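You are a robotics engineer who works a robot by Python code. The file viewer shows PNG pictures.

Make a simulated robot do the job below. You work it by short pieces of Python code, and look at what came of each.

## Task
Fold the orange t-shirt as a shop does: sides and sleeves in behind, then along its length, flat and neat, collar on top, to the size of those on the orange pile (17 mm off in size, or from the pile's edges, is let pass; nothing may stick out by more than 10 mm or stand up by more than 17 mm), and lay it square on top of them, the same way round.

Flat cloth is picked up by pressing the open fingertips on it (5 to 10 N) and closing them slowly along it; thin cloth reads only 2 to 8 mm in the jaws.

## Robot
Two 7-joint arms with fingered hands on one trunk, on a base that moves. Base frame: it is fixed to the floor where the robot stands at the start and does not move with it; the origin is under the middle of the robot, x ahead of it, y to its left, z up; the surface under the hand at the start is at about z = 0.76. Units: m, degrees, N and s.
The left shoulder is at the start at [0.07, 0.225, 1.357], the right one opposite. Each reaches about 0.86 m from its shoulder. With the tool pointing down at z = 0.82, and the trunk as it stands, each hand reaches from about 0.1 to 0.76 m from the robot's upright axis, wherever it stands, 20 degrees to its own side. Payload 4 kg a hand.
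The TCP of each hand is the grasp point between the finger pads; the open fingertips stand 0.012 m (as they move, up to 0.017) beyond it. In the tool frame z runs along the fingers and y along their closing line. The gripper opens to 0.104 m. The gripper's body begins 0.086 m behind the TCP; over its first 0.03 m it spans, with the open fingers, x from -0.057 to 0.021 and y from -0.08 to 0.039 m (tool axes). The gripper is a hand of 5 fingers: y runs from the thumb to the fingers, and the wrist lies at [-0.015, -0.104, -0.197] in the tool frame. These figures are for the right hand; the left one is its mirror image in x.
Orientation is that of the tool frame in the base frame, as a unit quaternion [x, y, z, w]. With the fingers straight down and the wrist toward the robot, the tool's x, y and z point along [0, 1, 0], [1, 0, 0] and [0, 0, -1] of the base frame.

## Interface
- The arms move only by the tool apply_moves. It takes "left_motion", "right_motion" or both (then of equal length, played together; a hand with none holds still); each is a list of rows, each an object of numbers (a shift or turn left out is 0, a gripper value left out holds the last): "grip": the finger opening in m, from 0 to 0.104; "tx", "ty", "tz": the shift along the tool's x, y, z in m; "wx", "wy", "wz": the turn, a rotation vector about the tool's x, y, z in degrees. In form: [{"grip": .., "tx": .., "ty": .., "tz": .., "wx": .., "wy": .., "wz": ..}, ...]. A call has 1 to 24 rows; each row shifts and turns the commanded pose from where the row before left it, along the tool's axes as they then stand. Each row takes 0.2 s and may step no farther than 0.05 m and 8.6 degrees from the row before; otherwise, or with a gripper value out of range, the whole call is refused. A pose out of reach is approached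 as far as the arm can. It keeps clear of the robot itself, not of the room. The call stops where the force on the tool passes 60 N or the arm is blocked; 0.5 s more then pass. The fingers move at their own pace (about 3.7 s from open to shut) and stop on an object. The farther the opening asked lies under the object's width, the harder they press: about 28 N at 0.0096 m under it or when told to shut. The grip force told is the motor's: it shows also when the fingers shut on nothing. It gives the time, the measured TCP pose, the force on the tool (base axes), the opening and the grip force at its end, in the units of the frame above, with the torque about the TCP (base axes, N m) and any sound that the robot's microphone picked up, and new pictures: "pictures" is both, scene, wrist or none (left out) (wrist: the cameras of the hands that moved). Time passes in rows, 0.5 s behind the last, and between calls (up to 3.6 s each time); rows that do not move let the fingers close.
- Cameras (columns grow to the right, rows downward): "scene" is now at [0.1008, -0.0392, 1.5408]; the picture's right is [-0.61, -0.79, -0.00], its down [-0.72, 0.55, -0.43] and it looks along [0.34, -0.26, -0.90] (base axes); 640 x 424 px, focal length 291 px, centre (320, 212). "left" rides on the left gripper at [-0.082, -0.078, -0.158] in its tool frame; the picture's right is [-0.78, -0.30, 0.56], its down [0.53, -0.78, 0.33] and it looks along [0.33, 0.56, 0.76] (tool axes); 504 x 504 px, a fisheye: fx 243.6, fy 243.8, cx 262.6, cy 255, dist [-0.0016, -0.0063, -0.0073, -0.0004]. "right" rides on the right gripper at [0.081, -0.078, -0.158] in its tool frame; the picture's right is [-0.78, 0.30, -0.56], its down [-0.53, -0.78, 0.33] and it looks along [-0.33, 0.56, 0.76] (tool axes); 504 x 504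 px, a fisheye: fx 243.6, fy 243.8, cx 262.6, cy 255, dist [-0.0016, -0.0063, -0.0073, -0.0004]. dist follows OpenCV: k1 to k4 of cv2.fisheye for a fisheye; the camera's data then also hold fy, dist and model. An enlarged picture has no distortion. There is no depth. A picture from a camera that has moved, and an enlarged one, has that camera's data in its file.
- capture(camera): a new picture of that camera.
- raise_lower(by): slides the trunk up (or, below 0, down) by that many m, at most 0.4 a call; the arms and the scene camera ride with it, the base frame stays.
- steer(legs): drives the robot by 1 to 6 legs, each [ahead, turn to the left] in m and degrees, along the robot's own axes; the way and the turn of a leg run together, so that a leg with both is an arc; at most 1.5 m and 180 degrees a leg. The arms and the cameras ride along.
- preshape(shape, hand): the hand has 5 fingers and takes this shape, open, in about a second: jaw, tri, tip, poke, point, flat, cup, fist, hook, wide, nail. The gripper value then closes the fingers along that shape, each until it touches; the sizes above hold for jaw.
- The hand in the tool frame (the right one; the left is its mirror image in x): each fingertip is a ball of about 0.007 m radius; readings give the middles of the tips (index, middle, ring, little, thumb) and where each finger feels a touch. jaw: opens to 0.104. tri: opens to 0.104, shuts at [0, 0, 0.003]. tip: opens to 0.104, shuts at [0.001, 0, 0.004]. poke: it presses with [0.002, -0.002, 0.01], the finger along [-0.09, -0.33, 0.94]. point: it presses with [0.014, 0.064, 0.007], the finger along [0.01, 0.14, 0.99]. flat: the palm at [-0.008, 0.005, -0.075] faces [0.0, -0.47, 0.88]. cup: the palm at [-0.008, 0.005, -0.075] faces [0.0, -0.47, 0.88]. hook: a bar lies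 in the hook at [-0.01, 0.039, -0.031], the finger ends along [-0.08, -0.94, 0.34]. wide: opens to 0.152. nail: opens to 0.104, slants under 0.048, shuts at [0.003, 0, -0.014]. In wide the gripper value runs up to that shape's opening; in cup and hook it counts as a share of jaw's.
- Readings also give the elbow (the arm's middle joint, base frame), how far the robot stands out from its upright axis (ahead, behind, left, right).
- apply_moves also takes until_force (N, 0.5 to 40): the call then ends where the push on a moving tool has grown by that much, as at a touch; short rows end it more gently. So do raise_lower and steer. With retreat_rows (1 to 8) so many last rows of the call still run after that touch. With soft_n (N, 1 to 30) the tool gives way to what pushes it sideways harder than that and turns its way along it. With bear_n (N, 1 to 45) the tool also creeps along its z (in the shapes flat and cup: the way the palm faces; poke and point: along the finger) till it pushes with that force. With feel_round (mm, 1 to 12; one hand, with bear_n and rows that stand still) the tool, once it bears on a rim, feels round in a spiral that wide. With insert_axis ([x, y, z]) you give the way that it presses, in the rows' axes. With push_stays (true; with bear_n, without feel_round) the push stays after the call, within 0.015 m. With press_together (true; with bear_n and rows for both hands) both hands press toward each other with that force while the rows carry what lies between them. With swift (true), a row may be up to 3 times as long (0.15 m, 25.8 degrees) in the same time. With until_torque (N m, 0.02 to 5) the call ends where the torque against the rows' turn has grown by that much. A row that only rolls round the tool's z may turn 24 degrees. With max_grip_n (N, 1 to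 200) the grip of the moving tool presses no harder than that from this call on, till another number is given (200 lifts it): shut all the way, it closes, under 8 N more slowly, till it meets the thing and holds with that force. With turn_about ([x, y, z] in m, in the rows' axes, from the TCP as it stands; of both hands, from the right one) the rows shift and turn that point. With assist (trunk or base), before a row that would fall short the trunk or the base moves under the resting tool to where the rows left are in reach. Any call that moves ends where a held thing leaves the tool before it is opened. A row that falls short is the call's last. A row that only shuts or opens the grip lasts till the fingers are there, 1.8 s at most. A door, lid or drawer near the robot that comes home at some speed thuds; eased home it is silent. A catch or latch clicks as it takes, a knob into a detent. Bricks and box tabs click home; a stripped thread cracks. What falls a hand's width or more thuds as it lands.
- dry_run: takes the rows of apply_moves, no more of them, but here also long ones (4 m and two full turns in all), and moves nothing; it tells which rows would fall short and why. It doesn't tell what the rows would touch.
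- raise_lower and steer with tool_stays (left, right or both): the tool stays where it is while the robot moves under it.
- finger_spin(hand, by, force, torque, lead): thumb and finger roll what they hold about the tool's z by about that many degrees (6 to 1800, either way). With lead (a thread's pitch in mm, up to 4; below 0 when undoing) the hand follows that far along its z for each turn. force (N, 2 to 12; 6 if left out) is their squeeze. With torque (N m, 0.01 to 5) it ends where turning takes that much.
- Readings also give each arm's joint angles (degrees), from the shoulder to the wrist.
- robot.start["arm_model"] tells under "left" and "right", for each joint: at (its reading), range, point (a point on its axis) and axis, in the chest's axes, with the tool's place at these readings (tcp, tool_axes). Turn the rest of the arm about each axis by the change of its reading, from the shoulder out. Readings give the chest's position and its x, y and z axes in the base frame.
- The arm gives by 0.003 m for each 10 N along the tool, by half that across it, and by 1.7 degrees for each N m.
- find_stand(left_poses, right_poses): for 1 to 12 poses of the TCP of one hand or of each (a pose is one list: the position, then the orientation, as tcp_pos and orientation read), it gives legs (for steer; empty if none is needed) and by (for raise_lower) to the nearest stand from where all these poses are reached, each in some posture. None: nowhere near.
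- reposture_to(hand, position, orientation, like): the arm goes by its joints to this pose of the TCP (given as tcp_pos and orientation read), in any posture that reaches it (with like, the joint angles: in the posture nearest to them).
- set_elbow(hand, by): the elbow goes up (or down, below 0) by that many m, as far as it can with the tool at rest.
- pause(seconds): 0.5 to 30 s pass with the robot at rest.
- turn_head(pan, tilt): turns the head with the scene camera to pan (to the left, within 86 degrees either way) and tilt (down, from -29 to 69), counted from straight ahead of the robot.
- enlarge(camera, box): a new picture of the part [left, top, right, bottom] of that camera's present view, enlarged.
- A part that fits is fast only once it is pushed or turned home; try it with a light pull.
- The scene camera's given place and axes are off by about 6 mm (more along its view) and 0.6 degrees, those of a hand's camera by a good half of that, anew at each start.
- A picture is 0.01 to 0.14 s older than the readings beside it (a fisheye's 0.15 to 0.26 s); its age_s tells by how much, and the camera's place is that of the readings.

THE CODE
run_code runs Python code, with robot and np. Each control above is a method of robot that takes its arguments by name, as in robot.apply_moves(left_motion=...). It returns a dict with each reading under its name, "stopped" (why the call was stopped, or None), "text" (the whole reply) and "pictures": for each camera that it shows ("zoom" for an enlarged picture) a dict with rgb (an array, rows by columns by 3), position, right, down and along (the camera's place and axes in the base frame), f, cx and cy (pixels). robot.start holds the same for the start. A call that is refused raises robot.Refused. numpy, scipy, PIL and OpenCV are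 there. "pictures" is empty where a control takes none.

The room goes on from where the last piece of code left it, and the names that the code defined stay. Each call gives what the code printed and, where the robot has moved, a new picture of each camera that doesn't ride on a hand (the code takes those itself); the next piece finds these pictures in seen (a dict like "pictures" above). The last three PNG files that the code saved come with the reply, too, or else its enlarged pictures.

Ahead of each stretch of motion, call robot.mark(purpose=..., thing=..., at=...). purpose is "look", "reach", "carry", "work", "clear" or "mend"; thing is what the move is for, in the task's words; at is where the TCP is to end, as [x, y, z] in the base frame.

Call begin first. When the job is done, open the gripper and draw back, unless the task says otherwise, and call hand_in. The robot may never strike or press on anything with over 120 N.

Request:
begin()

```text
The code runs in /workdir/runs/start0.
time_s: 0.0
left_tcp_pos: [0.6066, -0.0735, 1.0833]
left_orientation: [0.707, 0.707, 0.0, 0.0]
left_wrist_force: [0.0, 0.0, 0.0]
left_torque: [0.0, 0.0, 0.0]
left_width: 0.1036
left_finger_force: 0.0
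left_shape: jaw
left_fingertips: [[-0.0063, 0.0578, 0.003], [0.0115, 0.0593, 0.0034], [0.0282, 0.06, 0.0001], [0.0432, 0.0571, -0.0178], [-0.0001, -0.0586, 0.0021]]
left_joint angles: [63.0, 1.2, -66.2, 78.2, 24.1, -88.4, 63.1]
left_elbow: [0.368, 0.214, 1.214]
right_tcp_pos: [0.3667, -0.4334, 1.0112]
right_orientation: [0.706, 0.708, 0.0, 0.0]
right_wrist_force: [0.0, 0.0, 0.0]
right_torque: [0.0, 0.0, 0.0]
right_width: 0.1036
right_finger_force: 0.1
right_shape: jaw
right_fingertips: [[0.0069, 0.0578, 0.0029], [-0.0113, 0.0586, 0.0038], [-0.0279, 0.059, 0.0001], [-0.0428, 0.0565, -0.019], [-0.0004, -0.0585, 0.0016]]
right_joint angles: [-25.2, 33.5, 33.6, 125.4, 46.8, -75.0, -3.4]
right_elbow: [-0.029, -0.416, 1.106]
trunk travel left (down, up): [-0.852, 0.088]
robot x, y, heading: [0.0017, -0.0023, -0.1]
stands out: [0.68, 0.27, 0.31, 0.5]
chest position: [0.0002, -0.0003, 1.3565]
chest axes: [[1.0, 0.0, -0.0001], [0.0, 1.0, 0.0002], [0.0001, -0.0002, 1.0]]
head pan, tilt: [-37.5, 64.5]
at 0 s; pictures: scene
```

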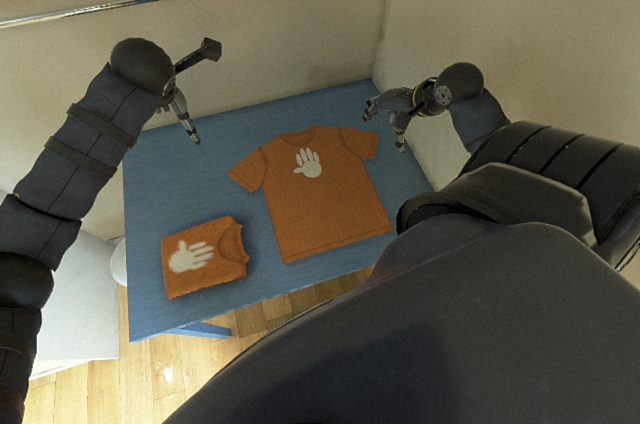

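```python
from PIL import Image
print(robot.start.keys())
p=robot.start['pictures']['scene']
print({k:v for k,v in p.items() if k!='rgb'})
r=robot.enlarge(camera='scene',box=[215,110,405,275])
z1=r['pictures']['zoom'];print({k:(v if k!='rgb' else v.shape) for k,v in z1.items()})
Image.fromarray(z1['rgb']).save('z1.png')
r=robot.enlarge(camera='scene',box=[150,205,265,310])
z2=r['pictures']['zoom'];print({k:(v if k!='rgb' else v.shape) for k,v in z2.items()})
Image.fromarray(z2['rgb']).save('z2.png')
print(robot.start['arm_model'])
```

```text
dict_keys(['stopped', 'text', 'time_s', 'left_tcp_pos', 'left_orientation', 'left_wrist_force', 'left_torque', 'left_width', 'left_finger_force', 'left_shape', 'left_fingertips', 'left_joint angles', 'left_elbow', 'right_tcp_pos', 'right_orientation', 'right_wrist_force', 'right_torque', 'right_width', 'right_finger_force', 'right_shape', 'right_fingertips', 'right_joint angles', 'right_elbow', 'trunk travel left (down, up)', 'robot x, y, heading', 'stands out', 'chest position', 'chest axes', 'head pan, tilt', 'pictures', 'arm_model'])
{'position': array([ 0.1008, -0.0392,  1.5408]), 'right': array([-6.094e-01, -7.929e-01, -1.000e-04]), 'down': array([-0.7158,  0.5502, -0.4299]), 'along': array([ 0.3409, -0.262 , -0.9029]), 'f': 291.0, 'cx': 320.0, 'cy': 212.0, 'age_s': 0.039}
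{'position': array([ 0.1008, -0.0392,  1.5408]), 'right': array([-6.094e-01, -7.929e-01, -1.000e-04]), 'down': array([-0.7158,  0.5502, -0.4299]), 'along': array([ 0.3409, -0.262 , -0.9029]), 'f': 747.8, 'cx': 345.7, 'cy': 262.1, 'age_s': 0.039, 'rgb': (424, 640, 3)}
{'position': array([ 0.1008, -0.0392,  1.5408]), 'right': array([-6.094e-01, -7.929e-01, -1.000e-04]), 'down': array([-0.7158,  0.5502, -0.4299]), 'along': array([ 0.3409, -0.262 , -0.9029]), 'f': 1175.1, 'cx': 774.3, 'cy': 28.3, 'age_s': 0.039, 'rgb': (424, 640, 3)}
{'left': {'at': [62.96, 1.2, -66.22, 78.16, 24.06, -88.39, 63.06], 'range': [[-66.0, 170.0], [-23.0, 147.0], [-147.0, 147.0], [2.0, 144.0], [-164.0, 164.0], [-115.0, 115.0], [-172.0, 172.0]], 'point': [[0.0698, 0.1552, 0.0], [0.0698, 0.2252, 0.0], [0.158, 0.2273, -0.0449], [0.3677, 0.2138, -0.1429], [0.4219, 0.1296, -0.1284], [0.5017, -0.0583, -0.0757], [0.5349, -0.0582, -0.1197]], 'axis': [[0.0, -1.0, 0.0002], [0.4544, 0.0002, 0.8908], [-0.8906, -0.0208, 0.4543], [-0.4083, -0.4032, -0.8189], [-0.3788, 0.8911, -0.2499], [-0.7115, -0.4531, -0.5371], [-0.6023, -0.0006, 0.7983]], 'slides': [False, False, False, False, False, False, False], 'tcp': [0.6063, -0.0731, -0.2729], 'tool_axes': [[-0.0004, 1.0, 0.0004], [1.0, 0.0004, 0.0006], [0.0006, 0.0004, -1.0]]}, 'right': {'at': [-25.17, 33.48, 33.61, 125.41, 46.78, -74.99, -3.44], 'range': [[-66.0, 170.0], [-23.0, 147.0], [-147.0, 147.0], [2.0, 144.0], [-164.0, 164.0], [-115.0, 115.0], [-172.0, 172.0]], 'point': [[0.0698, -0.1548, 0.0001], [0.0698, -0.2248, 0.0001], [0.0347, -0.2794, -0.0746], [-0.0295, -0.4161, -0.2505], [0.0667, -0.436, -0.2266], [0.2619, -0.448, -0.1478], [0.295, -0.448, -0.1917]], 'axis': [[0.0, -1.0, 0.0002], [-0.9051, 0.0001, 0.4251], [-0.3546, -0.5518, -0.7549], [-0.3056, -0.6946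, 0.6513], [0.9257, -0.0566, 0.3741], [-0.0468, -0.9983, -0.0352], [0.6023, -0.0001, -0.7983]], 'slides': [False, False, False, False, False, False, False], 'tcp': [0.3664, -0.433, -0.345], 'tool_axes': [[-0.0011, 1.0, -0.001], [1.0, 0.0011, 0.0006], [0.0006, -0.001, -1.0]]}}
at 0 s; pictures: z1.png, z2.png
```

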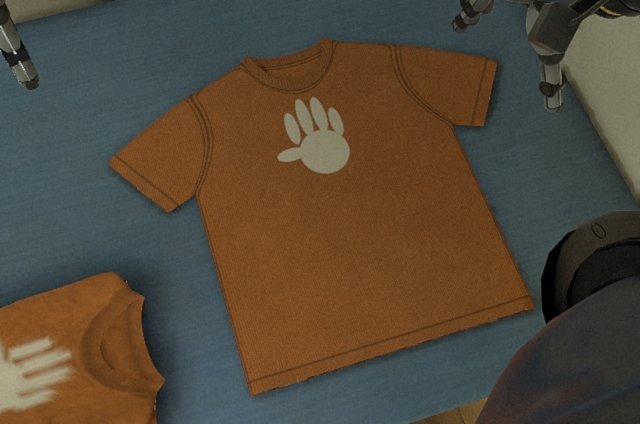

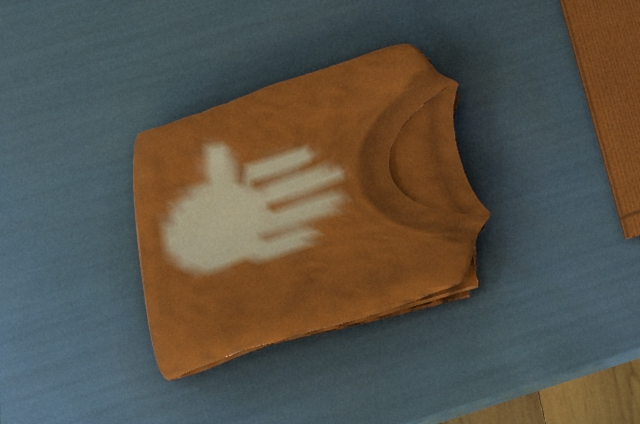

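```python
import cv2
from PIL import ImageDraw
def proj(c,P):
    P=np.asarray(P,float); d=P-np.array(c['position'])
    x=d@np.array(c['right']);y=d@np.array(c['down']);z=d@np.array(c['along'])
    if c.get('model') and 'fish' in str(c.get('model')):
        r=np.hypot(x,y); th=np.arctan2(r,z); k=c['dist']
        td=th*(1+k[0]*th**2+k[1]*th**4+k[2]*th**6+k[3]*th**8)
        s=td/np.maximum(r,1e-9)
        return np.stack([c['cx']+c['f']*x*s,c['cy']+c.get('fy',c['f'])*y*s],-1)
    return np.stack([c['cx']+c['f']*x/z,c['cy']+c['f']*y/z],-1)
def ray(c,u,v):
    a=(u-c['cx'])/c['f'];b=(v-c['cy'])/c.get('fy',c['f'])
    if c.get('model') and 'fish' in str(c.get('model')):
        td=np.hypot(a,b);th=td;k=c['dist']
        for _ in range(20): th=td/(1+k[0]*th**2+k[1]*th**4+k[2]*th**6+k[3]*th**8)
        d=np.array([a/td*np.sin(th),b/td*np.sin(th),np.cos(th)])
    else: d=np.array([a,b,1.])
    d=d[0]*np.array(c['right'])+d[1]*np.array(c['down'])+d[2]*np.array(c['along'])
    return d/np.linalg.norm(d)
def bp(c,u,v,z=0.76):
    d=ray(c,u,v);o=np.array(c['position']);return o+d*(z-o[2])/d[2]
def ortho(c,xr,yr,z=0.76,res=0.001,grid=0.05,name=None,gain=1.0):
    xs=np.arange(xr[1],xr[0],-res);ys=np.arange(yr[1],yr[0],-res)
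    Y,X=np.meshgrid(ys,xs);P=np.stack([X,Y,np.full_like(X,z)],-1)
    uv=proj(c,P).astype(np.float32)
    im=cv2.remap(np.ascontiguousarray(c['rgb']),uv[...,0],uv[...,1],cv2.INTER_CUBIC)
    raw=im.copy()
    im=np.clip(im.astype(float)*gain,0,255).astype(np.uint8)
    I=Image.fromarray(im);D=ImageDraw.Draw(I,'RGBA')
    if grid:
        for x in np.arange(np.ceil(xr[0]/grid)*grid,xr[1],grid):
            r=(xr[1]-x)/res;D.line([(0,r),(I.width,r)],fill=(255,255,255,70));D.text((2,r),'%.2f'%x,fill=(255,255,0,255))
        for y in np.arange(np.ceil(yr[0]/grid)*grid,yr[1],grid):
            q=(yr[1]-y)/res;D.line([(q,0),(q,I.height)],fill=(255,255,255,70));D.text((q+2,2),'%.2f'%y,fill=(255,255,0,255))
    if name:I.save(name)
    return raw
ortho(p,(0.1,0.95),(-0.7,0.5),res=0.0012,name='o0.png',gain=1.3)
ortho(z1,(0.15,0.75),(-0.6,0.1),res=0.0007,name='o1.png',gain=1.4)
ortho(z2,(0.2,0.55),(-0.1,0.3),z=0.78,res=0.0005,name='o2.png',gain=1.4)
```

```text
at 0 s; pictures: o0.png, o1.png, o2.png
```

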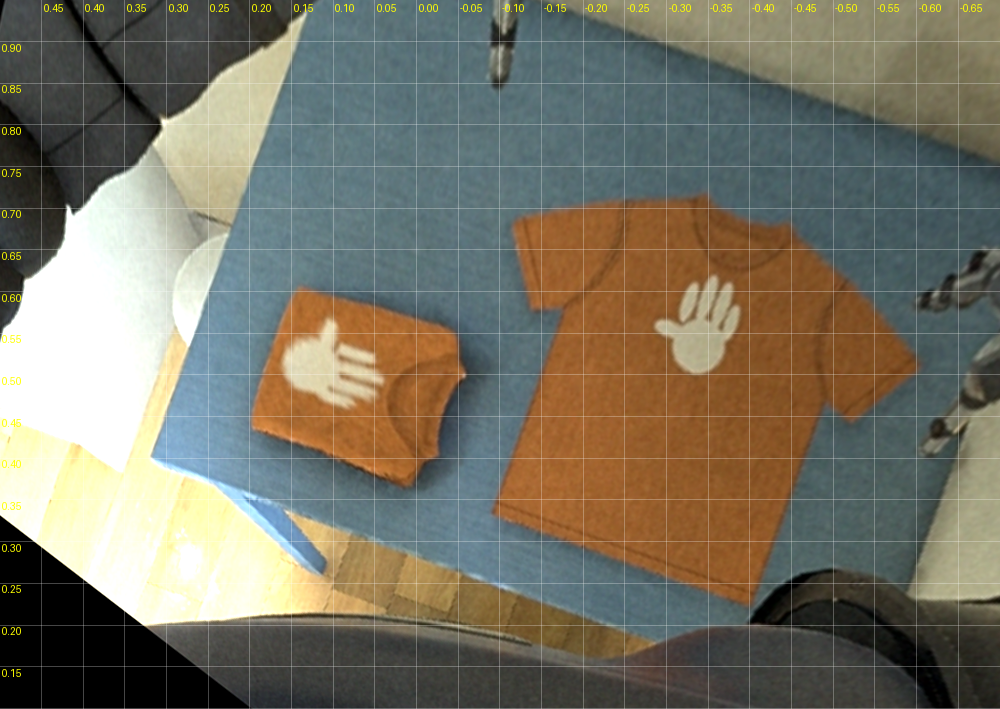

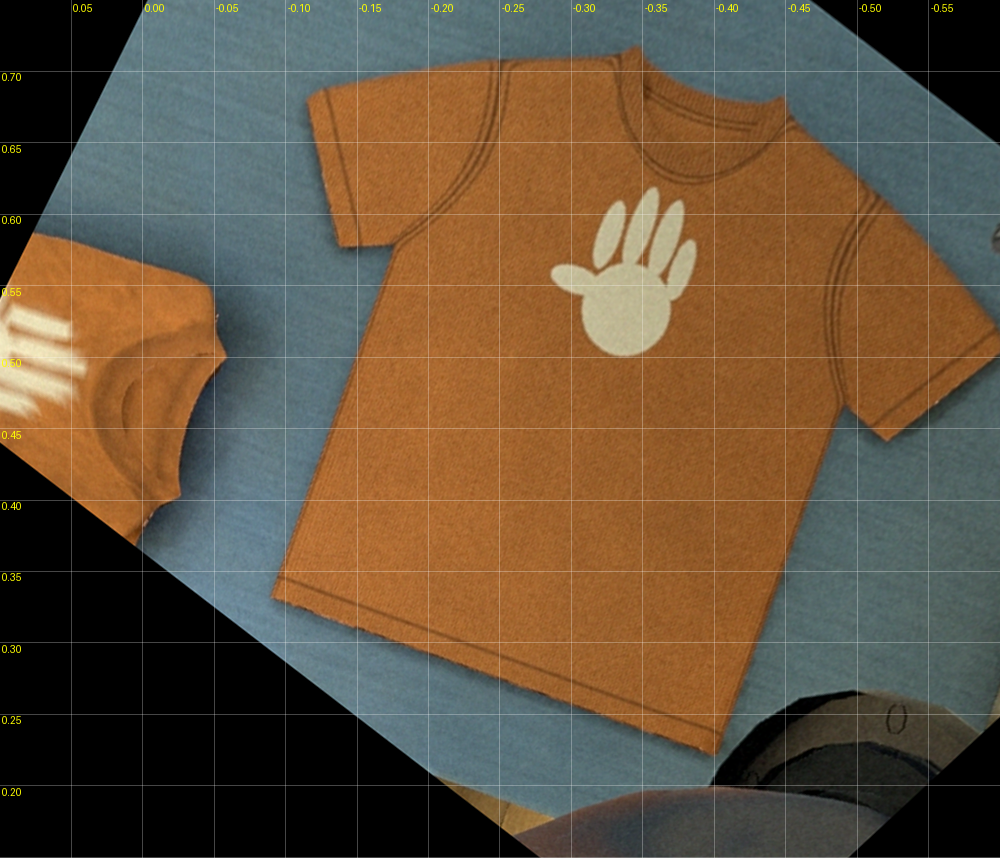

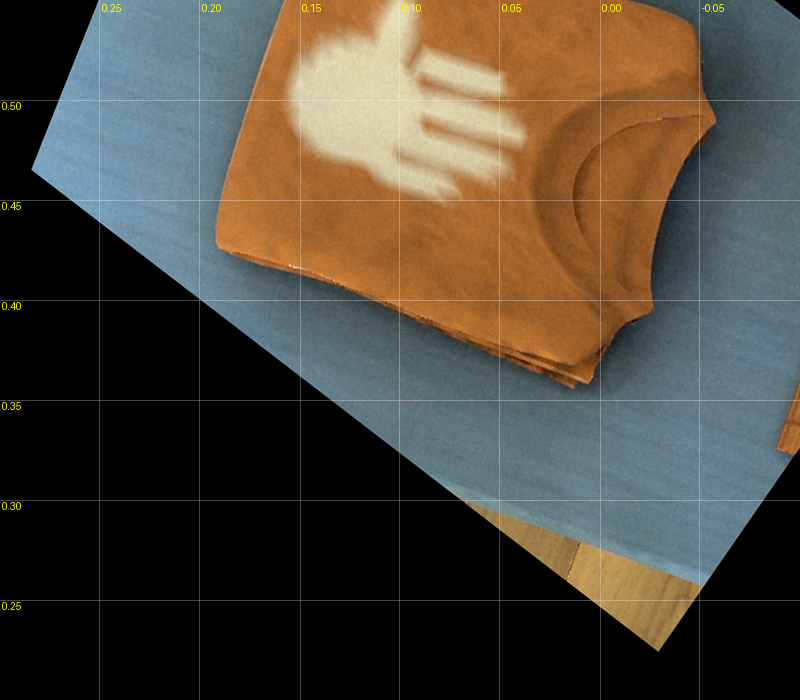

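```python
rl=robot.capture(camera='left');rr=robot.capture(camera='right')
L0=rl['pictures']['left'];R0=rr['pictures']['right']
for c in (L0,R0):print({k:v for k,v in c.items() if k!='rgb'})
Image.fromarray(np.hstack([L0['rgb'],R0['rgb']])).resize((2016,1008),Image.LANCZOS).save('a.png')
r=robot.enlarge(camera='scene',box=[260,105,366,175]);z3=r['pictures']['zoom'];Image.fromarray(z3['rgb']).resize((1280,848),Image.LANCZOS).save('b.png')
r=robot.enlarge(camera='scene',box=[195,225,301,295]);z4=r['pictures']['zoom'];Image.fromarray(z4['rgb']).resize((1280,848),Image.LANCZOS).save('c.png')
```

```text
{'position': array([ 0.5279, -0.1549,  1.2418]), 'right': array([-0.2962, -0.7759, -0.557 ]), 'down': array([-0.777 ,  0.5349, -0.332 ]), 'along': array([ 0.5555,  0.3344, -0.7612]), 'f': 243.6, 'cx': 262.6, 'cy': 255.0, 'fy': 243.8, 'dist': array([-0.0016, -0.0063, -0.0073, -0.0004]), 'model': 'fisheye', 'age_s': 0.237}
{'position': array([ 0.2876, -0.3529,  1.1704]), 'right': array([ 0.2966, -0.7756,  0.5572]), 'down': array([-0.7766, -0.5355, -0.3319]), 'along': array([ 0.5558, -0.3344, -0.7612]), 'f': 243.6, 'cx': 262.6, 'cy': 255.0, 'fy': 243.8, 'dist': array([-0.0016, -0.0063, -0.0073, -0.0004]), 'model': 'fisheye', 'age_s': 0.237}
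at 0 s; pictures: b.png, c.png
```

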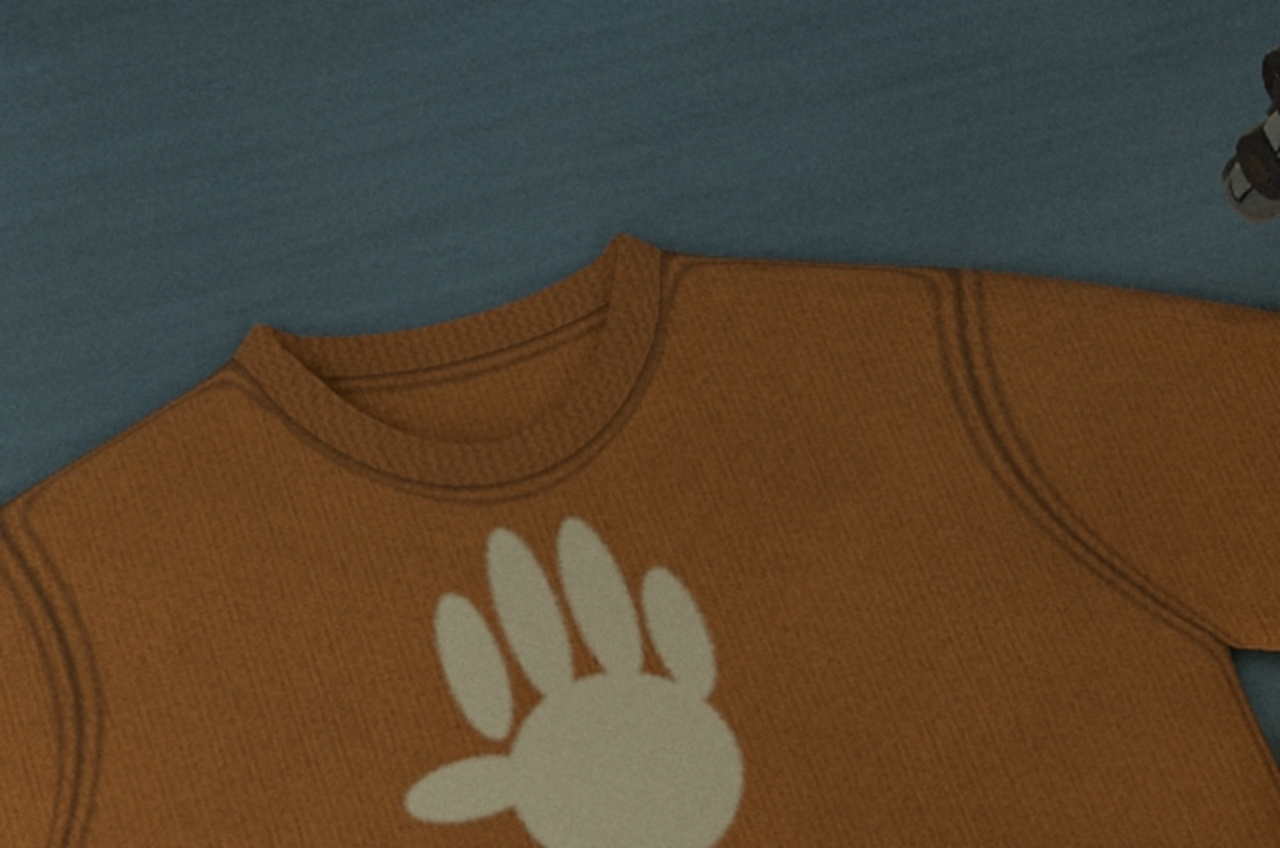

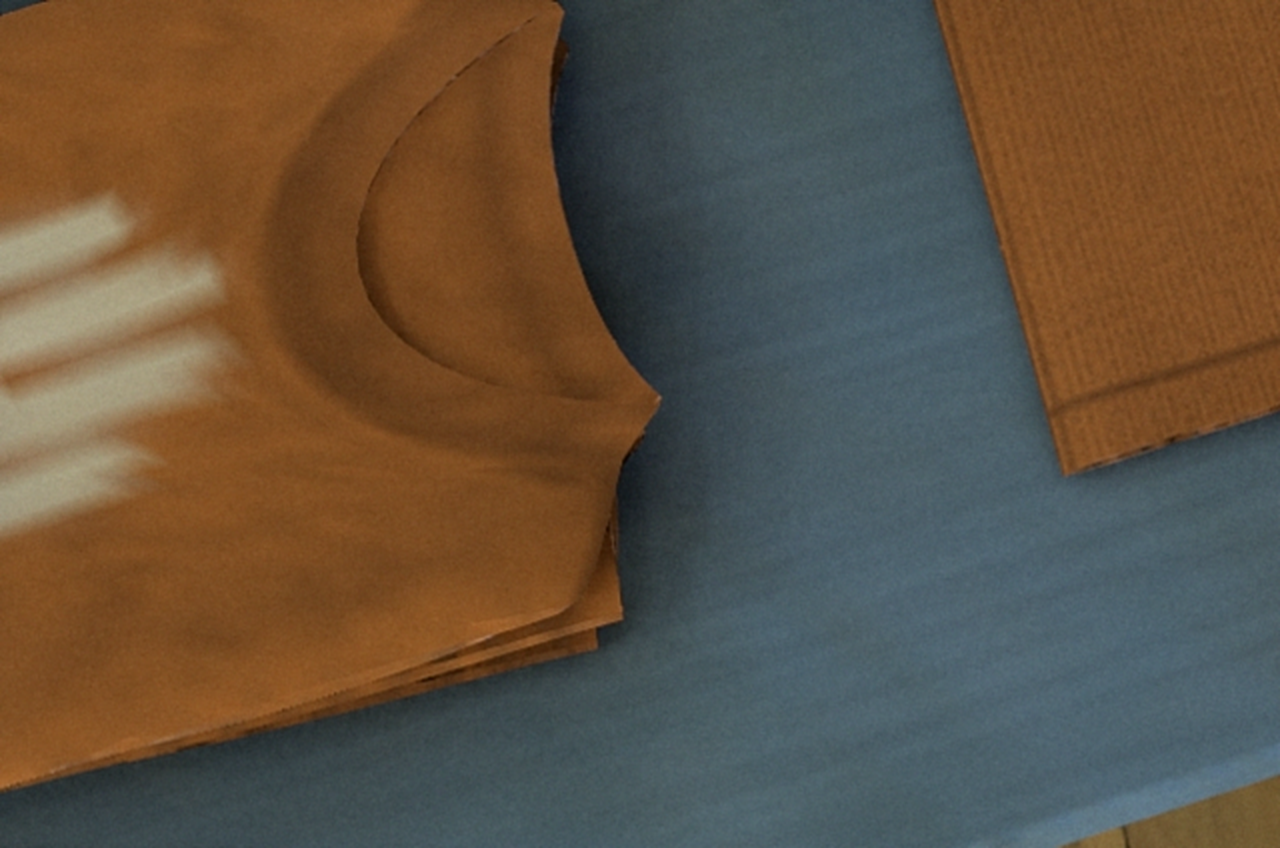

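View /workdir/runs/start0/a.png

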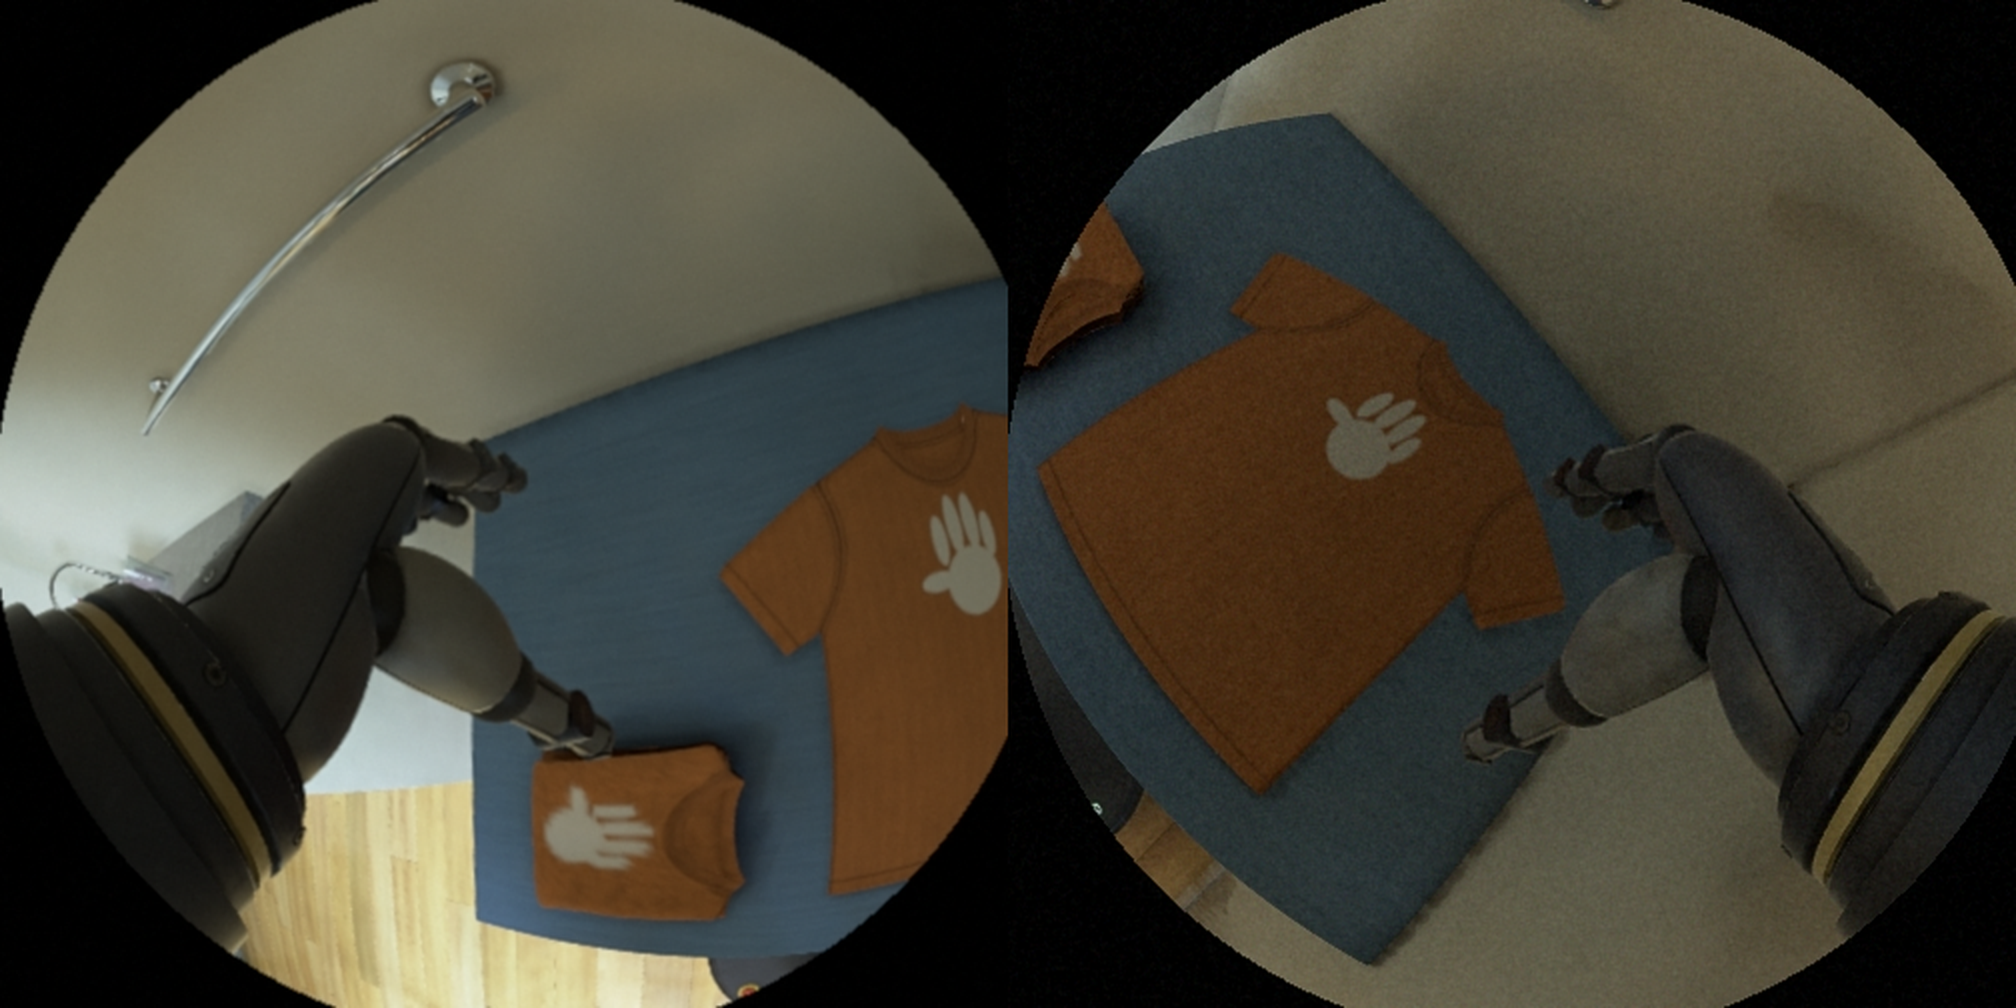

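```python
def tri(obs):
    A=np.zeros((3,3));b=np.zeros(3)
    for c,u,v in obs:
        d=ray(c,u,v);M=np.eye(3)-np.outer(d,d);A+=M;b+=M@np.array(c['position'])
    P=np.linalg.solve(A,b)
    return P,[np.round(proj(c,P)-[u,v],1).tolist() for c,u,v in obs]
np.set_printoptions(precision=4,suppress=True,linewidth=160)
def L(u,v):return (L0,u/2-.25,v/2-.25)
def R(u,v):return (R0,(u-1008)/2-.25,v/2-.25)
pts={'hemL':[(z1,251,395),L(830,895),R(1038,467)],
'hemR':[(z1,536,308),R(1264,795)],
'slvLtop':[(z1,108,163),L(720,574),R(1277,253)],
'slvLbot':[(z1,168,212),L(787,656),R(1231,310)],
'slvRtop':[(z1,498,60),R(1562,608)],
'slvRbot':[(z1,484,126),R(1480,629)],
'colL':[(z1,246,58),L(879,428),R(1441,341)],
'colR':[(z1,328,39),L(964,404),R(1501,415)],
'pile colfar':[(z2,458,83),L(744,781),R(1126,312)],
'pile colnear':[(z2,490,214),L(745,885)],
'pile botnear':[(z2,167,380),L(541,906)],
'pile botfar':[(z2,136,135),L(534,766)],
'tableNL':[(p,130,342),L(477,918)],
'tableFR':[(p,371,78)],
}
for k,o in pts.items():
    if len(o)>1:print(k,*tri(o))
print(bp(R0,*R(1372,965)[1:]),bp(R0,*R(1330,114)[1:]),bp(p,371,78),bp(p,130,342))
r=robot.enlarge(camera='left',box=[255,360,385,475]);zl=r['pictures']['zoom'];Image.fromarray(zl['rgb']).resize((1008,1008),Image.LANCZOS).save('a.png')
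r=robot.enlarge(camera='right',box=[0,90,100,200]);zr=r['pictures']['zoom'];Image.fromarray(np.clip(zr['rgb']*1.8,0,255).astype(np.uint8)).resize((1008,1008),Image.LANCZOS).save('b.png')
print({k:(v if k!='rgb' else v.shape) for k,v in zl.items()})
```

```text
hemL [ 0.3284 -0.0919  0.7675] [[3.0, 0.2], [-0.5, -0.7], [-0.6, -0.9]]
hemR [ 0.2178 -0.4033  0.7596] [[3.1, 0.1], [-0.8, -2.0]]
slvLtop [ 0.6765 -0.1171  0.7652] [[2.0, 0.0], [-0.9, -0.2], [-0.2, -0.1]]
slvLbot [ 0.571  -0.139   0.7688] [[2.2, -0.3], [-0.8, -0.7], [-0.9, -0.1]]
slvRtop [ 0.5032 -0.6037  0.7633] [[1.1, 1.8], [0.7, -1.0]]
slvRbot [ 0.4442 -0.5305  0.7452] [[1.6, 1.0], [0.2, -1.2]]
colL [ 0.7075 -0.3429  0.7677] [[1.9, -0.3], [-0.8, 0.4], [0.1, -0.3]]
colR [ 0.67   -0.4492  0.7647] [[1.5, -0.3], [-0.4, 0.2], [-0.1, -0.3]]
pile colfar [ 0.4852 -0.0602  0.7881] [[3.0, -1.6], [-0.2, -1.9], [-2.1, 0.2]]
pile colnear [ 0.3862 -0.0277  0.8008] [[2.2, -0.5], [-0.7, 0.1]]
pile botnear [0.4179 0.1849 0.7992] [[1.2, -0.0], [-0.3, -0.0]]
pile botfar [0.5738 0.1308 0.8056] [[1.5, 0.2], [-0.4, -0.1]]
tableNL [0.4005 0.3195 0.7583] [[-0.1, -0.0], [0.1, 0.1]]
[ 0.0877 -0.5436  0.76  ] [1.0364 0.0916 0.76  ] [ 0.7252 -0.7639  0.76  ] [0.3996 0.3184 0.76  ]
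{'position': array([ 0.5279, -0.1549,  1.2418]), 'right': array([-0.2962, -0.7759, -0.557 ]), 'down': array([-0.777 ,  0.5349, -0.332 ]), 'along': array([ 0.5555,  0.3344, -0.7612]), 'f': 467.7, 'cx': 62.1, 'cy': -215.3, 'age_s': 0.237, 'rgb': (504, 504, 3)}
at 0 s; pictures: a.png, b.png
```

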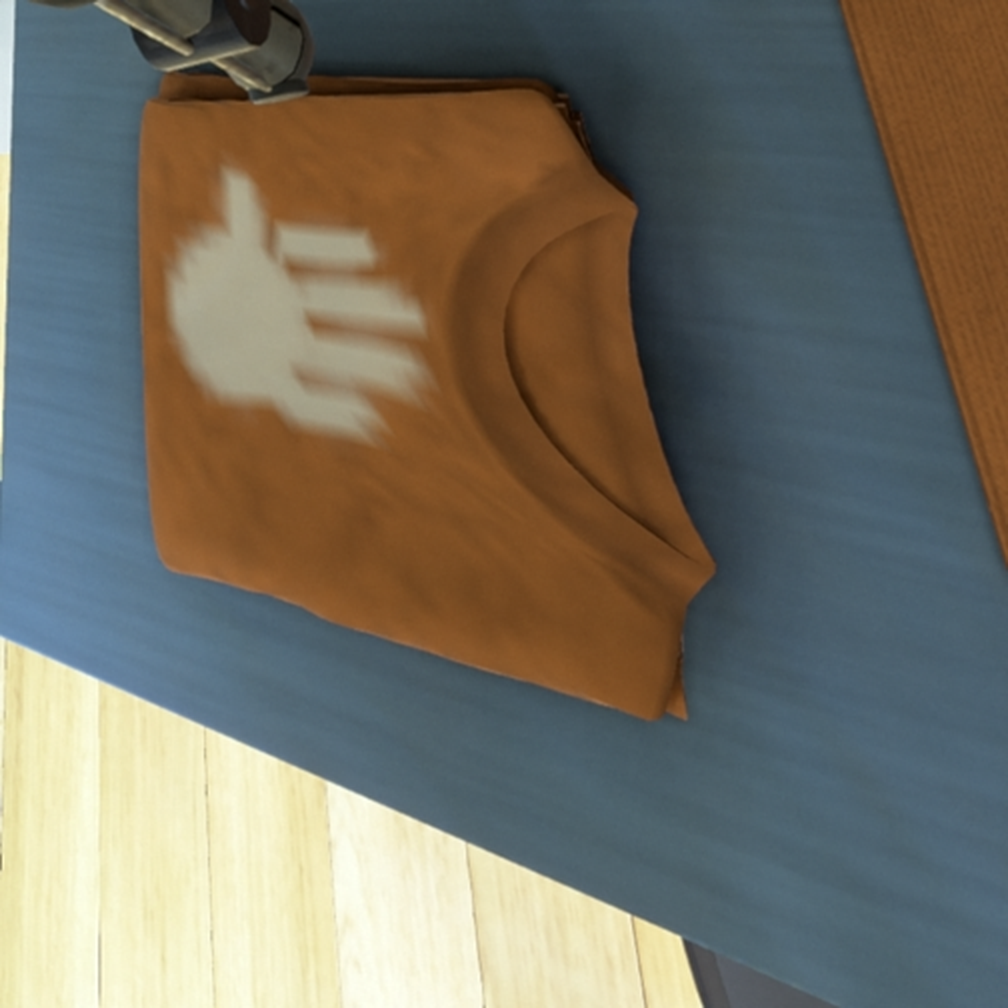

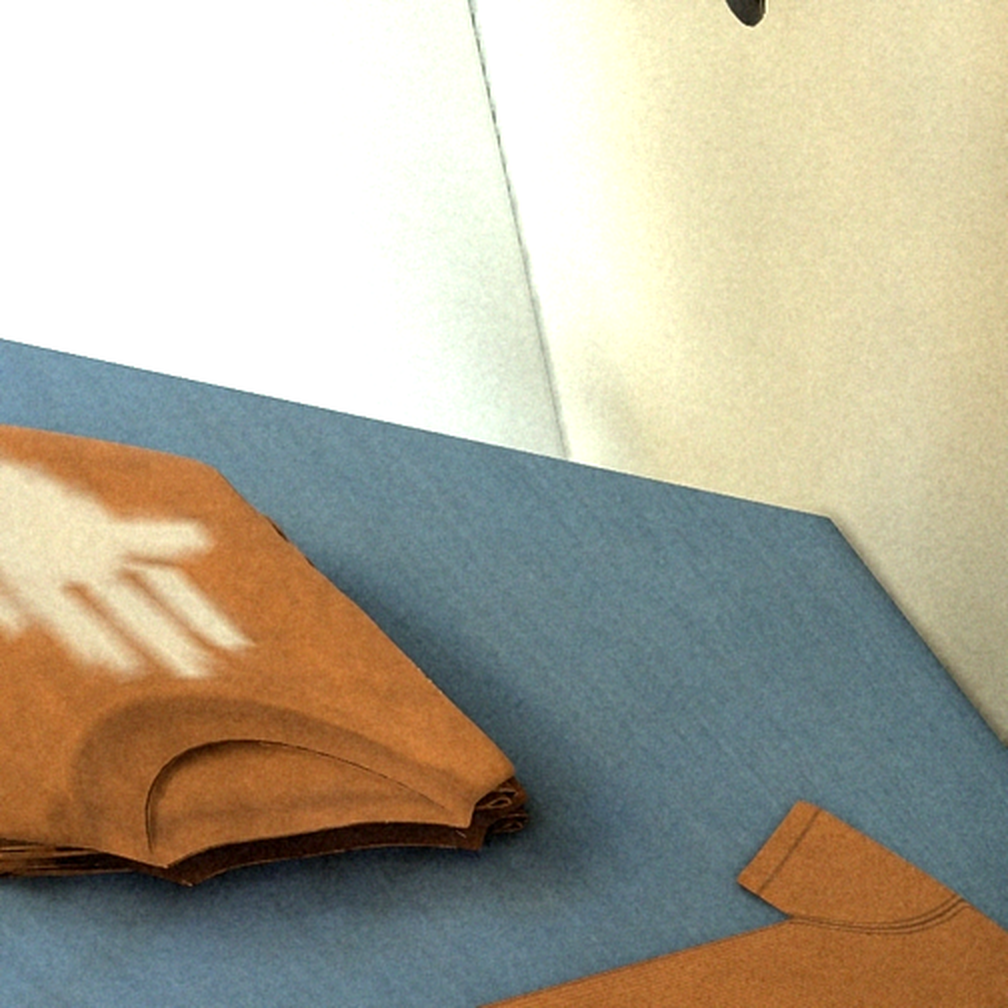

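```python
from scipy.spatial.transform import Rotation as Rot
TH=np.radians(-19.9)
U=np.array([np.cos(TH),np.sin(TH),0]);V=np.array([-np.sin(TH),np.cos(TH),0]);Z=np.array([0,0,1.])
RT=np.stack([U,V,Z],1)
def t2b(P):return np.asarray(P,float)@RT.T
def b2t(P):return np.asarray(P,float)@RT
def orth(c,ur,vr,z=0.76,res=0.001,grid=0.05,name=None,gain=1.0,marks=(),polys=()):
    us=np.arange(ur[1],ur[0],-res);vs=np.arange(vr[1],vr[0],-res)
    Y,X=np.meshgrid(vs,us);P=t2b(np.stack([X,Y,np.full_like(X,z)],-1))
    uv=proj(c,P).astype(np.float32)
    im=cv2.remap(np.ascontiguousarray(c['rgb']),uv[...,0],uv[...,1],cv2.INTER_CUBIC)
    im=np.clip(im.astype(float)*gain,0,255).astype(np.uint8)
    I=Image.fromarray(im);D=ImageDraw.Draw(I,'RGBA')
    if grid:
        for x in np.arange(np.ceil(ur[0]/grid)*grid,ur[1],grid):
            r=(ur[1]-x)/res;D.line([(0,r),(I.width,r)],fill=(255,255,255,60));D.text((2,r),'%.2f'%x,fill=(255,255,0,255))
        for y in np.arange(np.ceil(vr[0]/grid)*grid,vr[1],grid):
            q=(vr[1]-y)/res;D.line([(q,0),(q,I.height)],fill=(255,255,255,60));D.text((q+2,2),'%.2f'%y,fill=(255,255,0,255))
    for m in marks:
        r=(ur[1]-m[0])/res;q=(vr[1]-m[1])/res;D.ellipse([q-3,r-3,q+3,r+3],outline=(0,255,0,255))
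    for pl in polys:
        D.line([((vr[1]-m[1])/res,(ur[1]-m[0])/res) for m in list(pl)+[pl[0]]],fill=(0,255,0,200))
    if name:I.save(name)
    return I
def hcat(ims,name):
    W=sum(i.width for i in ims);H=max(i.height for i in ims);O=Image.new('RGB',(W,H));x=0
    for i in ims:O.paste(i,(x,0));x+=i.width
    O.save(name)
zR=robot.enlarge(camera='right',box=[10,115,290,405])['pictures']['zoom']
hcat([orth(z1,(0.3,0.85),(-0.43,0.17),z=0.763,res=0.0007,gain=1.5),orth(R0,(0.3,0.85),(-0.43,0.17),z=0.763,res=0.0007,gain=2)],'a.png')
hcat([orth(z2,(0.28,0.54),(0.07,0.37),z=0.798,res=0.0004,grid=0.02,gain=1.3),orth(zl,(0.28,0.54),(0.07,0.37),z=0.798,res=0.0004,grid=0.02,gain=1.3)],'b.png')
for k in ['left','right']:
    print(k,b2t(robot.start[k+'_tcp_pos']),b2t(robot.start[k+'_elbow']))
# room corner and rail
print('rail',b2t(tri([L(462,90),R(1598,2)])[0]))
for (a,b) in [(1800,484),(1900,428),(2000,382)]:
    c,u_,v_=R(a,b);d=b2t(ray(c,u_,v_));o=b2t(c['position']);print('R corner dir',o[:2],d[1]/d[0])
for (a,b) in [(375,60),(381,35),(387,5)]:
    d=b2t(ray(p,a,b));o=b2t(p['position']);print('S corner dir',o[:2],d[1]/d[0])
```

```text
left [0.5954 0.1374 1.0833] [0.2732 0.3265 1.214 ]
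right [ 0.4923 -0.2827  1.0112] [ 0.1143 -0.401   1.106 ]
rail [0.9722 0.1391 1.1652]
R corner dir [ 0.3905 -0.2339] -0.46159548161209146
R corner dir [ 0.3905 -0.2339] -0.4401675777015366
R corner dir [ 0.3905 -0.2339] -0.4495842007649006
S corner dir [ 0.1081 -0.0025] -0.5654683706007589
S corner dir [ 0.1081 -0.0025] -0.5711066953106925
S corner dir [ 0.1081 -0.0025] -0.5719275383357965
at 0 s; pictures: a.png, b.png
```

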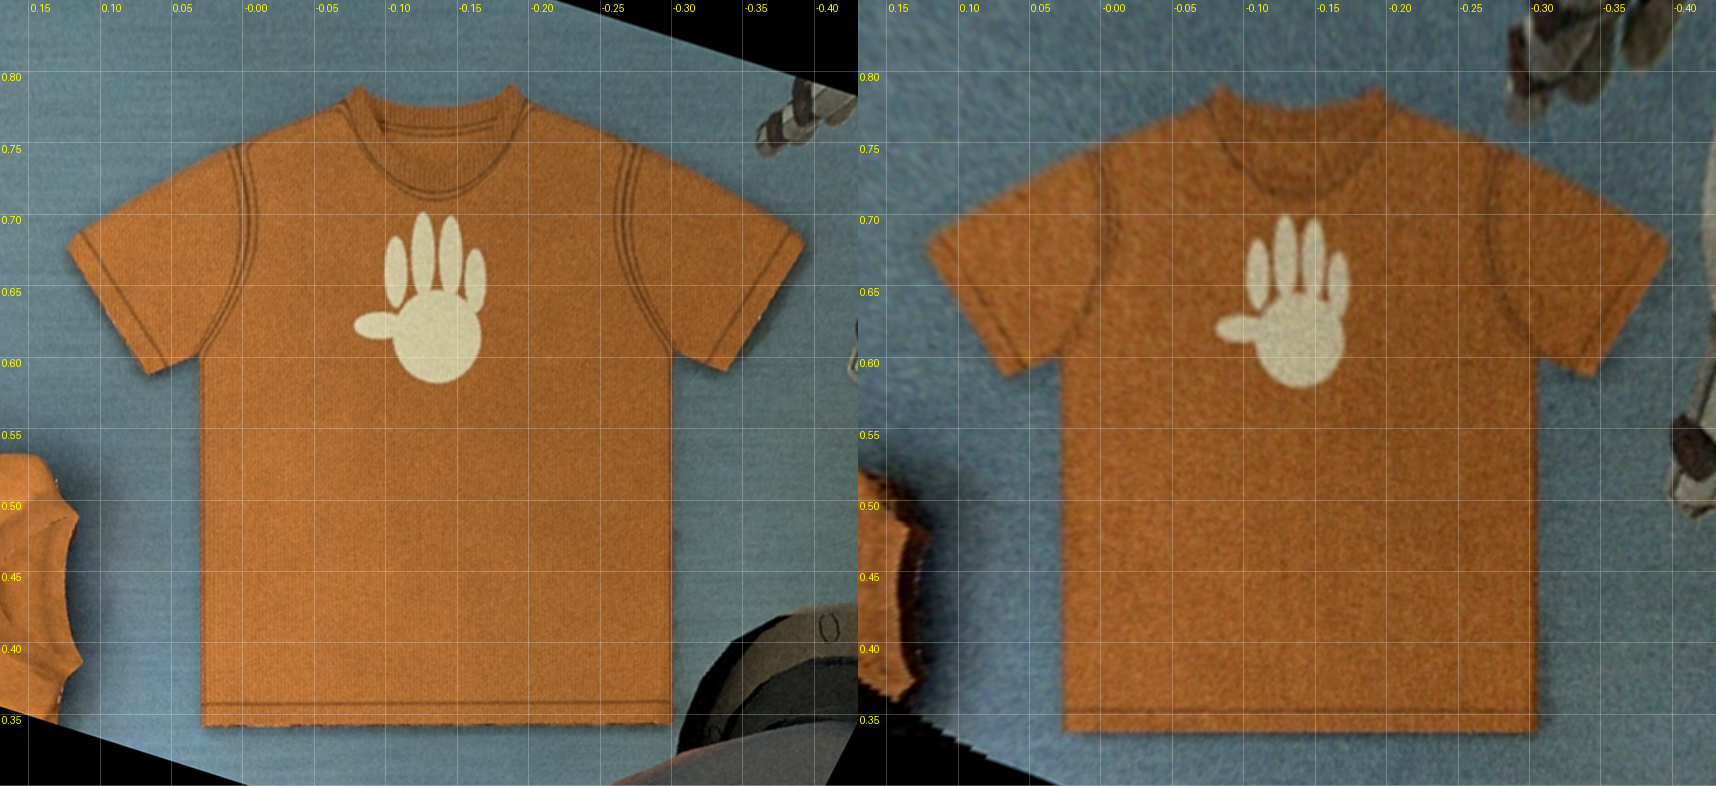

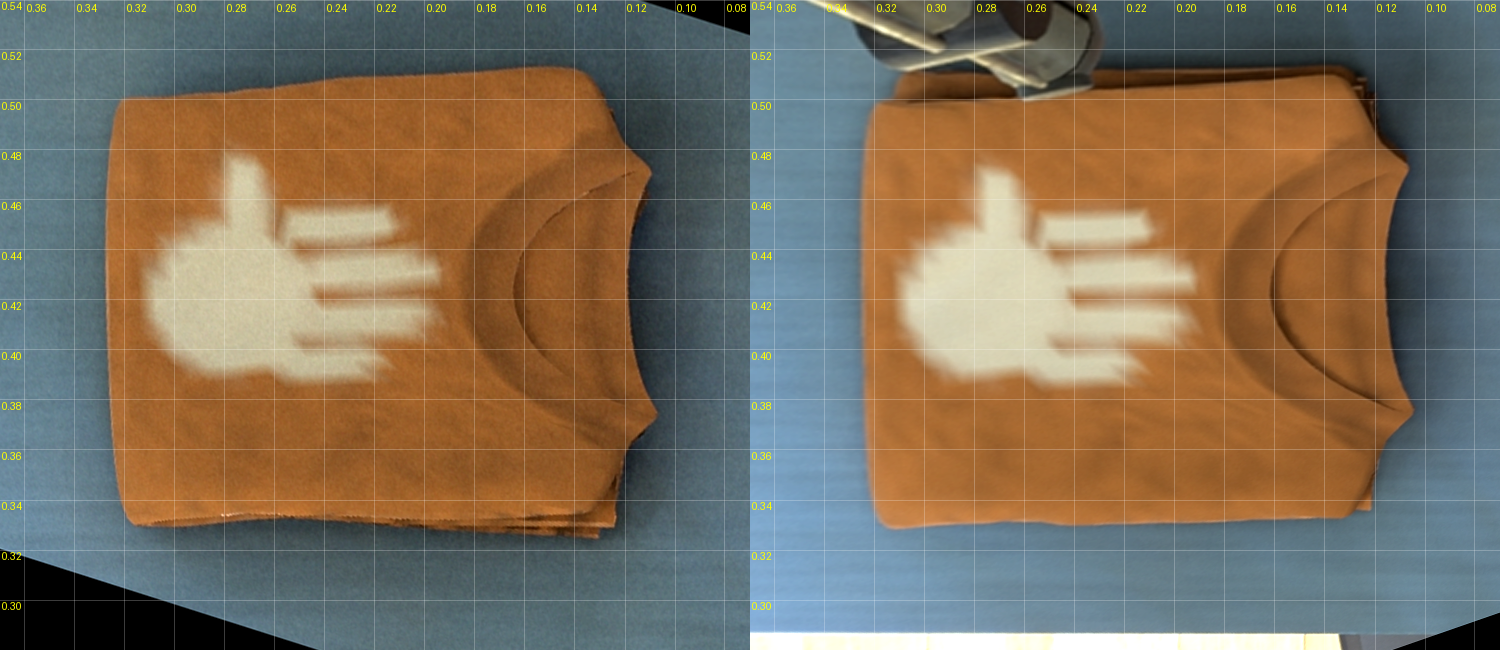

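```python
from scipy.optimize import least_squares
AM=robot.start['arm_model']
def fk(side,q):
    m=AM[side];dq=np.radians(np.array(q)-np.array(m['at']))
    Rm=np.eye(3);t=np.zeros(3);pts=[]
    for i in range(7):
        a=np.array(m['axis'][i]);a/=np.linalg.norm(a);c=np.array(m['point'][i])
        pts.append(Rm@c+t)
        Ri=Rot.from_rotvec(a*dq[i]).as_matrix()
        t=Rm@(c-Ri@c)+t;Rm=Rm@Ri
    return Rm@np.array(m['tcp'])+t,Rm@np.array(m['tool_axes']).T,pts
def Rz(d):return Rot.from_euler('z',d,degrees=True).as_matrix()
R_DOWN=np.array([[0,1,0],[1,0,0],[0,0,-1.]]).T
def tool(yaw,pitch=0,roll=0):
    # table frame; yaw: heading of tool y from +u (ccw); pitch>0: fingers lean forward (away from the wrist)
    return Rz(yaw)@Rot.from_euler('y',-pitch,degrees=True).as_matrix()@Rot.from_euler('x',roll,degrees=True).as_matrix()@R_DOWN
def ik(side,P,Rm,stand,q0=None,qref=None,w=0.0003):
    u0,v0,th,h=stand;C=Rz(th);o=np.array([u0,v0,h])
    Pc=C.T@(np.array(P)-o);Rc=C.T@Rm
    rg=np.array(AM[side]['range']);
    if q0 is None:q0=[20,20,0,90,0,-70,0]
    q0=np.clip(q0,rg[:,0]+1.1,rg[:,1]-1.1)
    if qref is None:qref=q0
    def f(q):
        pp,RR,_=fk(side,q)
        return np.r_[(pp-Pc)*100,Rot.from_matrix(RR@Rc.T).as_rotvec()*10,(q-qref)*w]
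    s=least_squares(f,q0,bounds=(rg[:,0]+1,rg[:,1]-1))
    pp,RR,pts=fk(side,s.x)
    return s.x,np.linalg.norm(pp-Pc),np.degrees(np.linalg.norm(Rot.from_matrix(RR@Rc.T).as_rotvec())),C@pts[3]+o,C@pts[5]+o
def show(side,P,Rm,stand,q0=None):
    q,e,a,el,wr=ik(side,P,Rm,stand,q0)
    print(side[0],np.round(P,3),'q',np.round(q),'err %.3f %.1f'%(e,a),'elb',np.round(el,2),'wr',np.round(wr,2));return q
print(fk('left',AM['left']['at'])[1])
for st in [(0,0,-30,1.16),(0,0,-50,1.16),(0.05,-0.03,-40,1.2),(0.08,-0.05,-40,1.2)]:
    print(st)
    show('left',[0.745,-0.223,0.775],tool(-90),st,AM['left']['at'])
    show('right',[0.362,-0.223,0.775],tool(-90),st,[40,10,-30,70,0,-70,0])
def quat(Rm):return Rot.from_matrix(RT@Rm).as_quat()
def pose(P,Rm):return list(t2b(P))+list(quat(Rm))
print(robot.find_stand(left_poses=[pose([0.745,-0.223,0.775],tool(-90))],right_poses=[pose([0.362,-0.223,0.775],tool(-90))])['text'])
```

```text
[[-0.0004  1.      0.0006]
 [ 1.      0.0004  0.0004]
 [ 0.0004  0.0006 -1.    ]]
(0, 0, -30, 1.16)
l [ 0.745 -0.223  0.775] q [ 70.   6. -32.   7.  70. -54. -77.] err 0.007 8.0 elb [0.46 0.02 1.06] wr [ 0.72 -0.11  0.97]
r [ 0.362 -0.223  0.775] q [   9.  -19.  -38.   97.  -51. -114.   79.] err 0.000 0.0 elb [ 0.06 -0.16  0.86] wr [ 0.35 -0.12  0.97]
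(0, 0, -50, 1.16)
l [ 0.745 -0.223  0.775] q [ 48.  37. -23.  42.  73. -68. -61.] err 0.000 0.0 elb [0.5  0.05 1.  ] wr [ 0.76 -0.12  0.97]
r [ 0.362 -0.223  0.775] q [  21.  -22.  -61.   81.  -31. -114.   90.] err 0.001 1.2 elb [ 0.05 -0.2   0.88] wr [ 0.34 -0.12  0.97]
(0.05, -0.03, -40, 1.2)
l [ 0.745 -0.223  0.775] q [ 46.  29. -30.  48.  71. -64. -58.] err 0.000 0.0 elb [0.52 0.07 1.01] wr [ 0.76 -0.12  0.97]
r [ 0.362 -0.223  0.775] q [   1.  -19.  -51.   93.  -50. -110.   85.] err 0.000 0.0 elb [ 0.05 -0.17  0.89] wr [ 0.35 -0.12  0.97]
(0.08, -0.05, -40, 1.2)
l [ 0.745 -0.223  0.775] q [ 39.  35. -31.  63.  73. -63. -51.] err 0.000 0.0 elb [0.54 0.1  0.99] wr [ 0.76 -0.12  0.97]
r [ 0.362 -0.223  0.775] q [  -4.  -17.  -54.   98.  -53. -112.   86.] err 0.000 0.0 elb [ 0.05 -0.18  0.89] wr [ 0.35 -0.12  0.97]
legs: [[0.0, -45.0], [0.1061, 0.0], [0.0, -15.0]]
by: -0.3
at 0 s; pictures: scene
```

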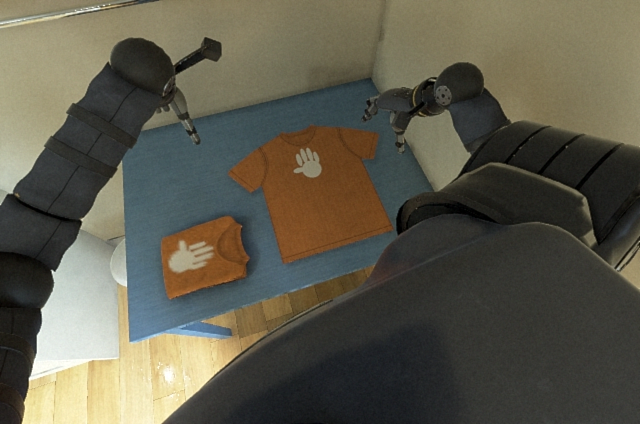

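```python
def up(c,name,s=2,gain=1.0):
    a=np.clip(c['rgb'].astype(float)*gain,0,255).astype(np.uint8);I=Image.fromarray(a);I=I.resize((int(I.width*s),int(I.height*s)),Image.LANCZOS)
    if name:I.save(name)
    return I
za=robot.enlarge(camera='scene',box=[0,200,340,424])['pictures']['zoom'];up(za,'a.png')
zb=robot.enlarge(camera='left',box=[230,400,420,504])['pictures']['zoom']
zc=robot.enlarge(camera='right',box=[0,280,160,480])['pictures']['zoom']
hcat([up(zb,None,1.6),up(zc,None,1.6)],'b.png')
print(b2t(bp(p,232,335,0)),b2t(bp(p,232,329,0.04)),b2t(bp(p,118,358,0)))
```

```text
[0.3038 0.3861 0.    ] [0.325  0.3712 0.04  ] [0.3678 0.9184 0.    ]
at 0 s; pictures: a.png, b.png
```

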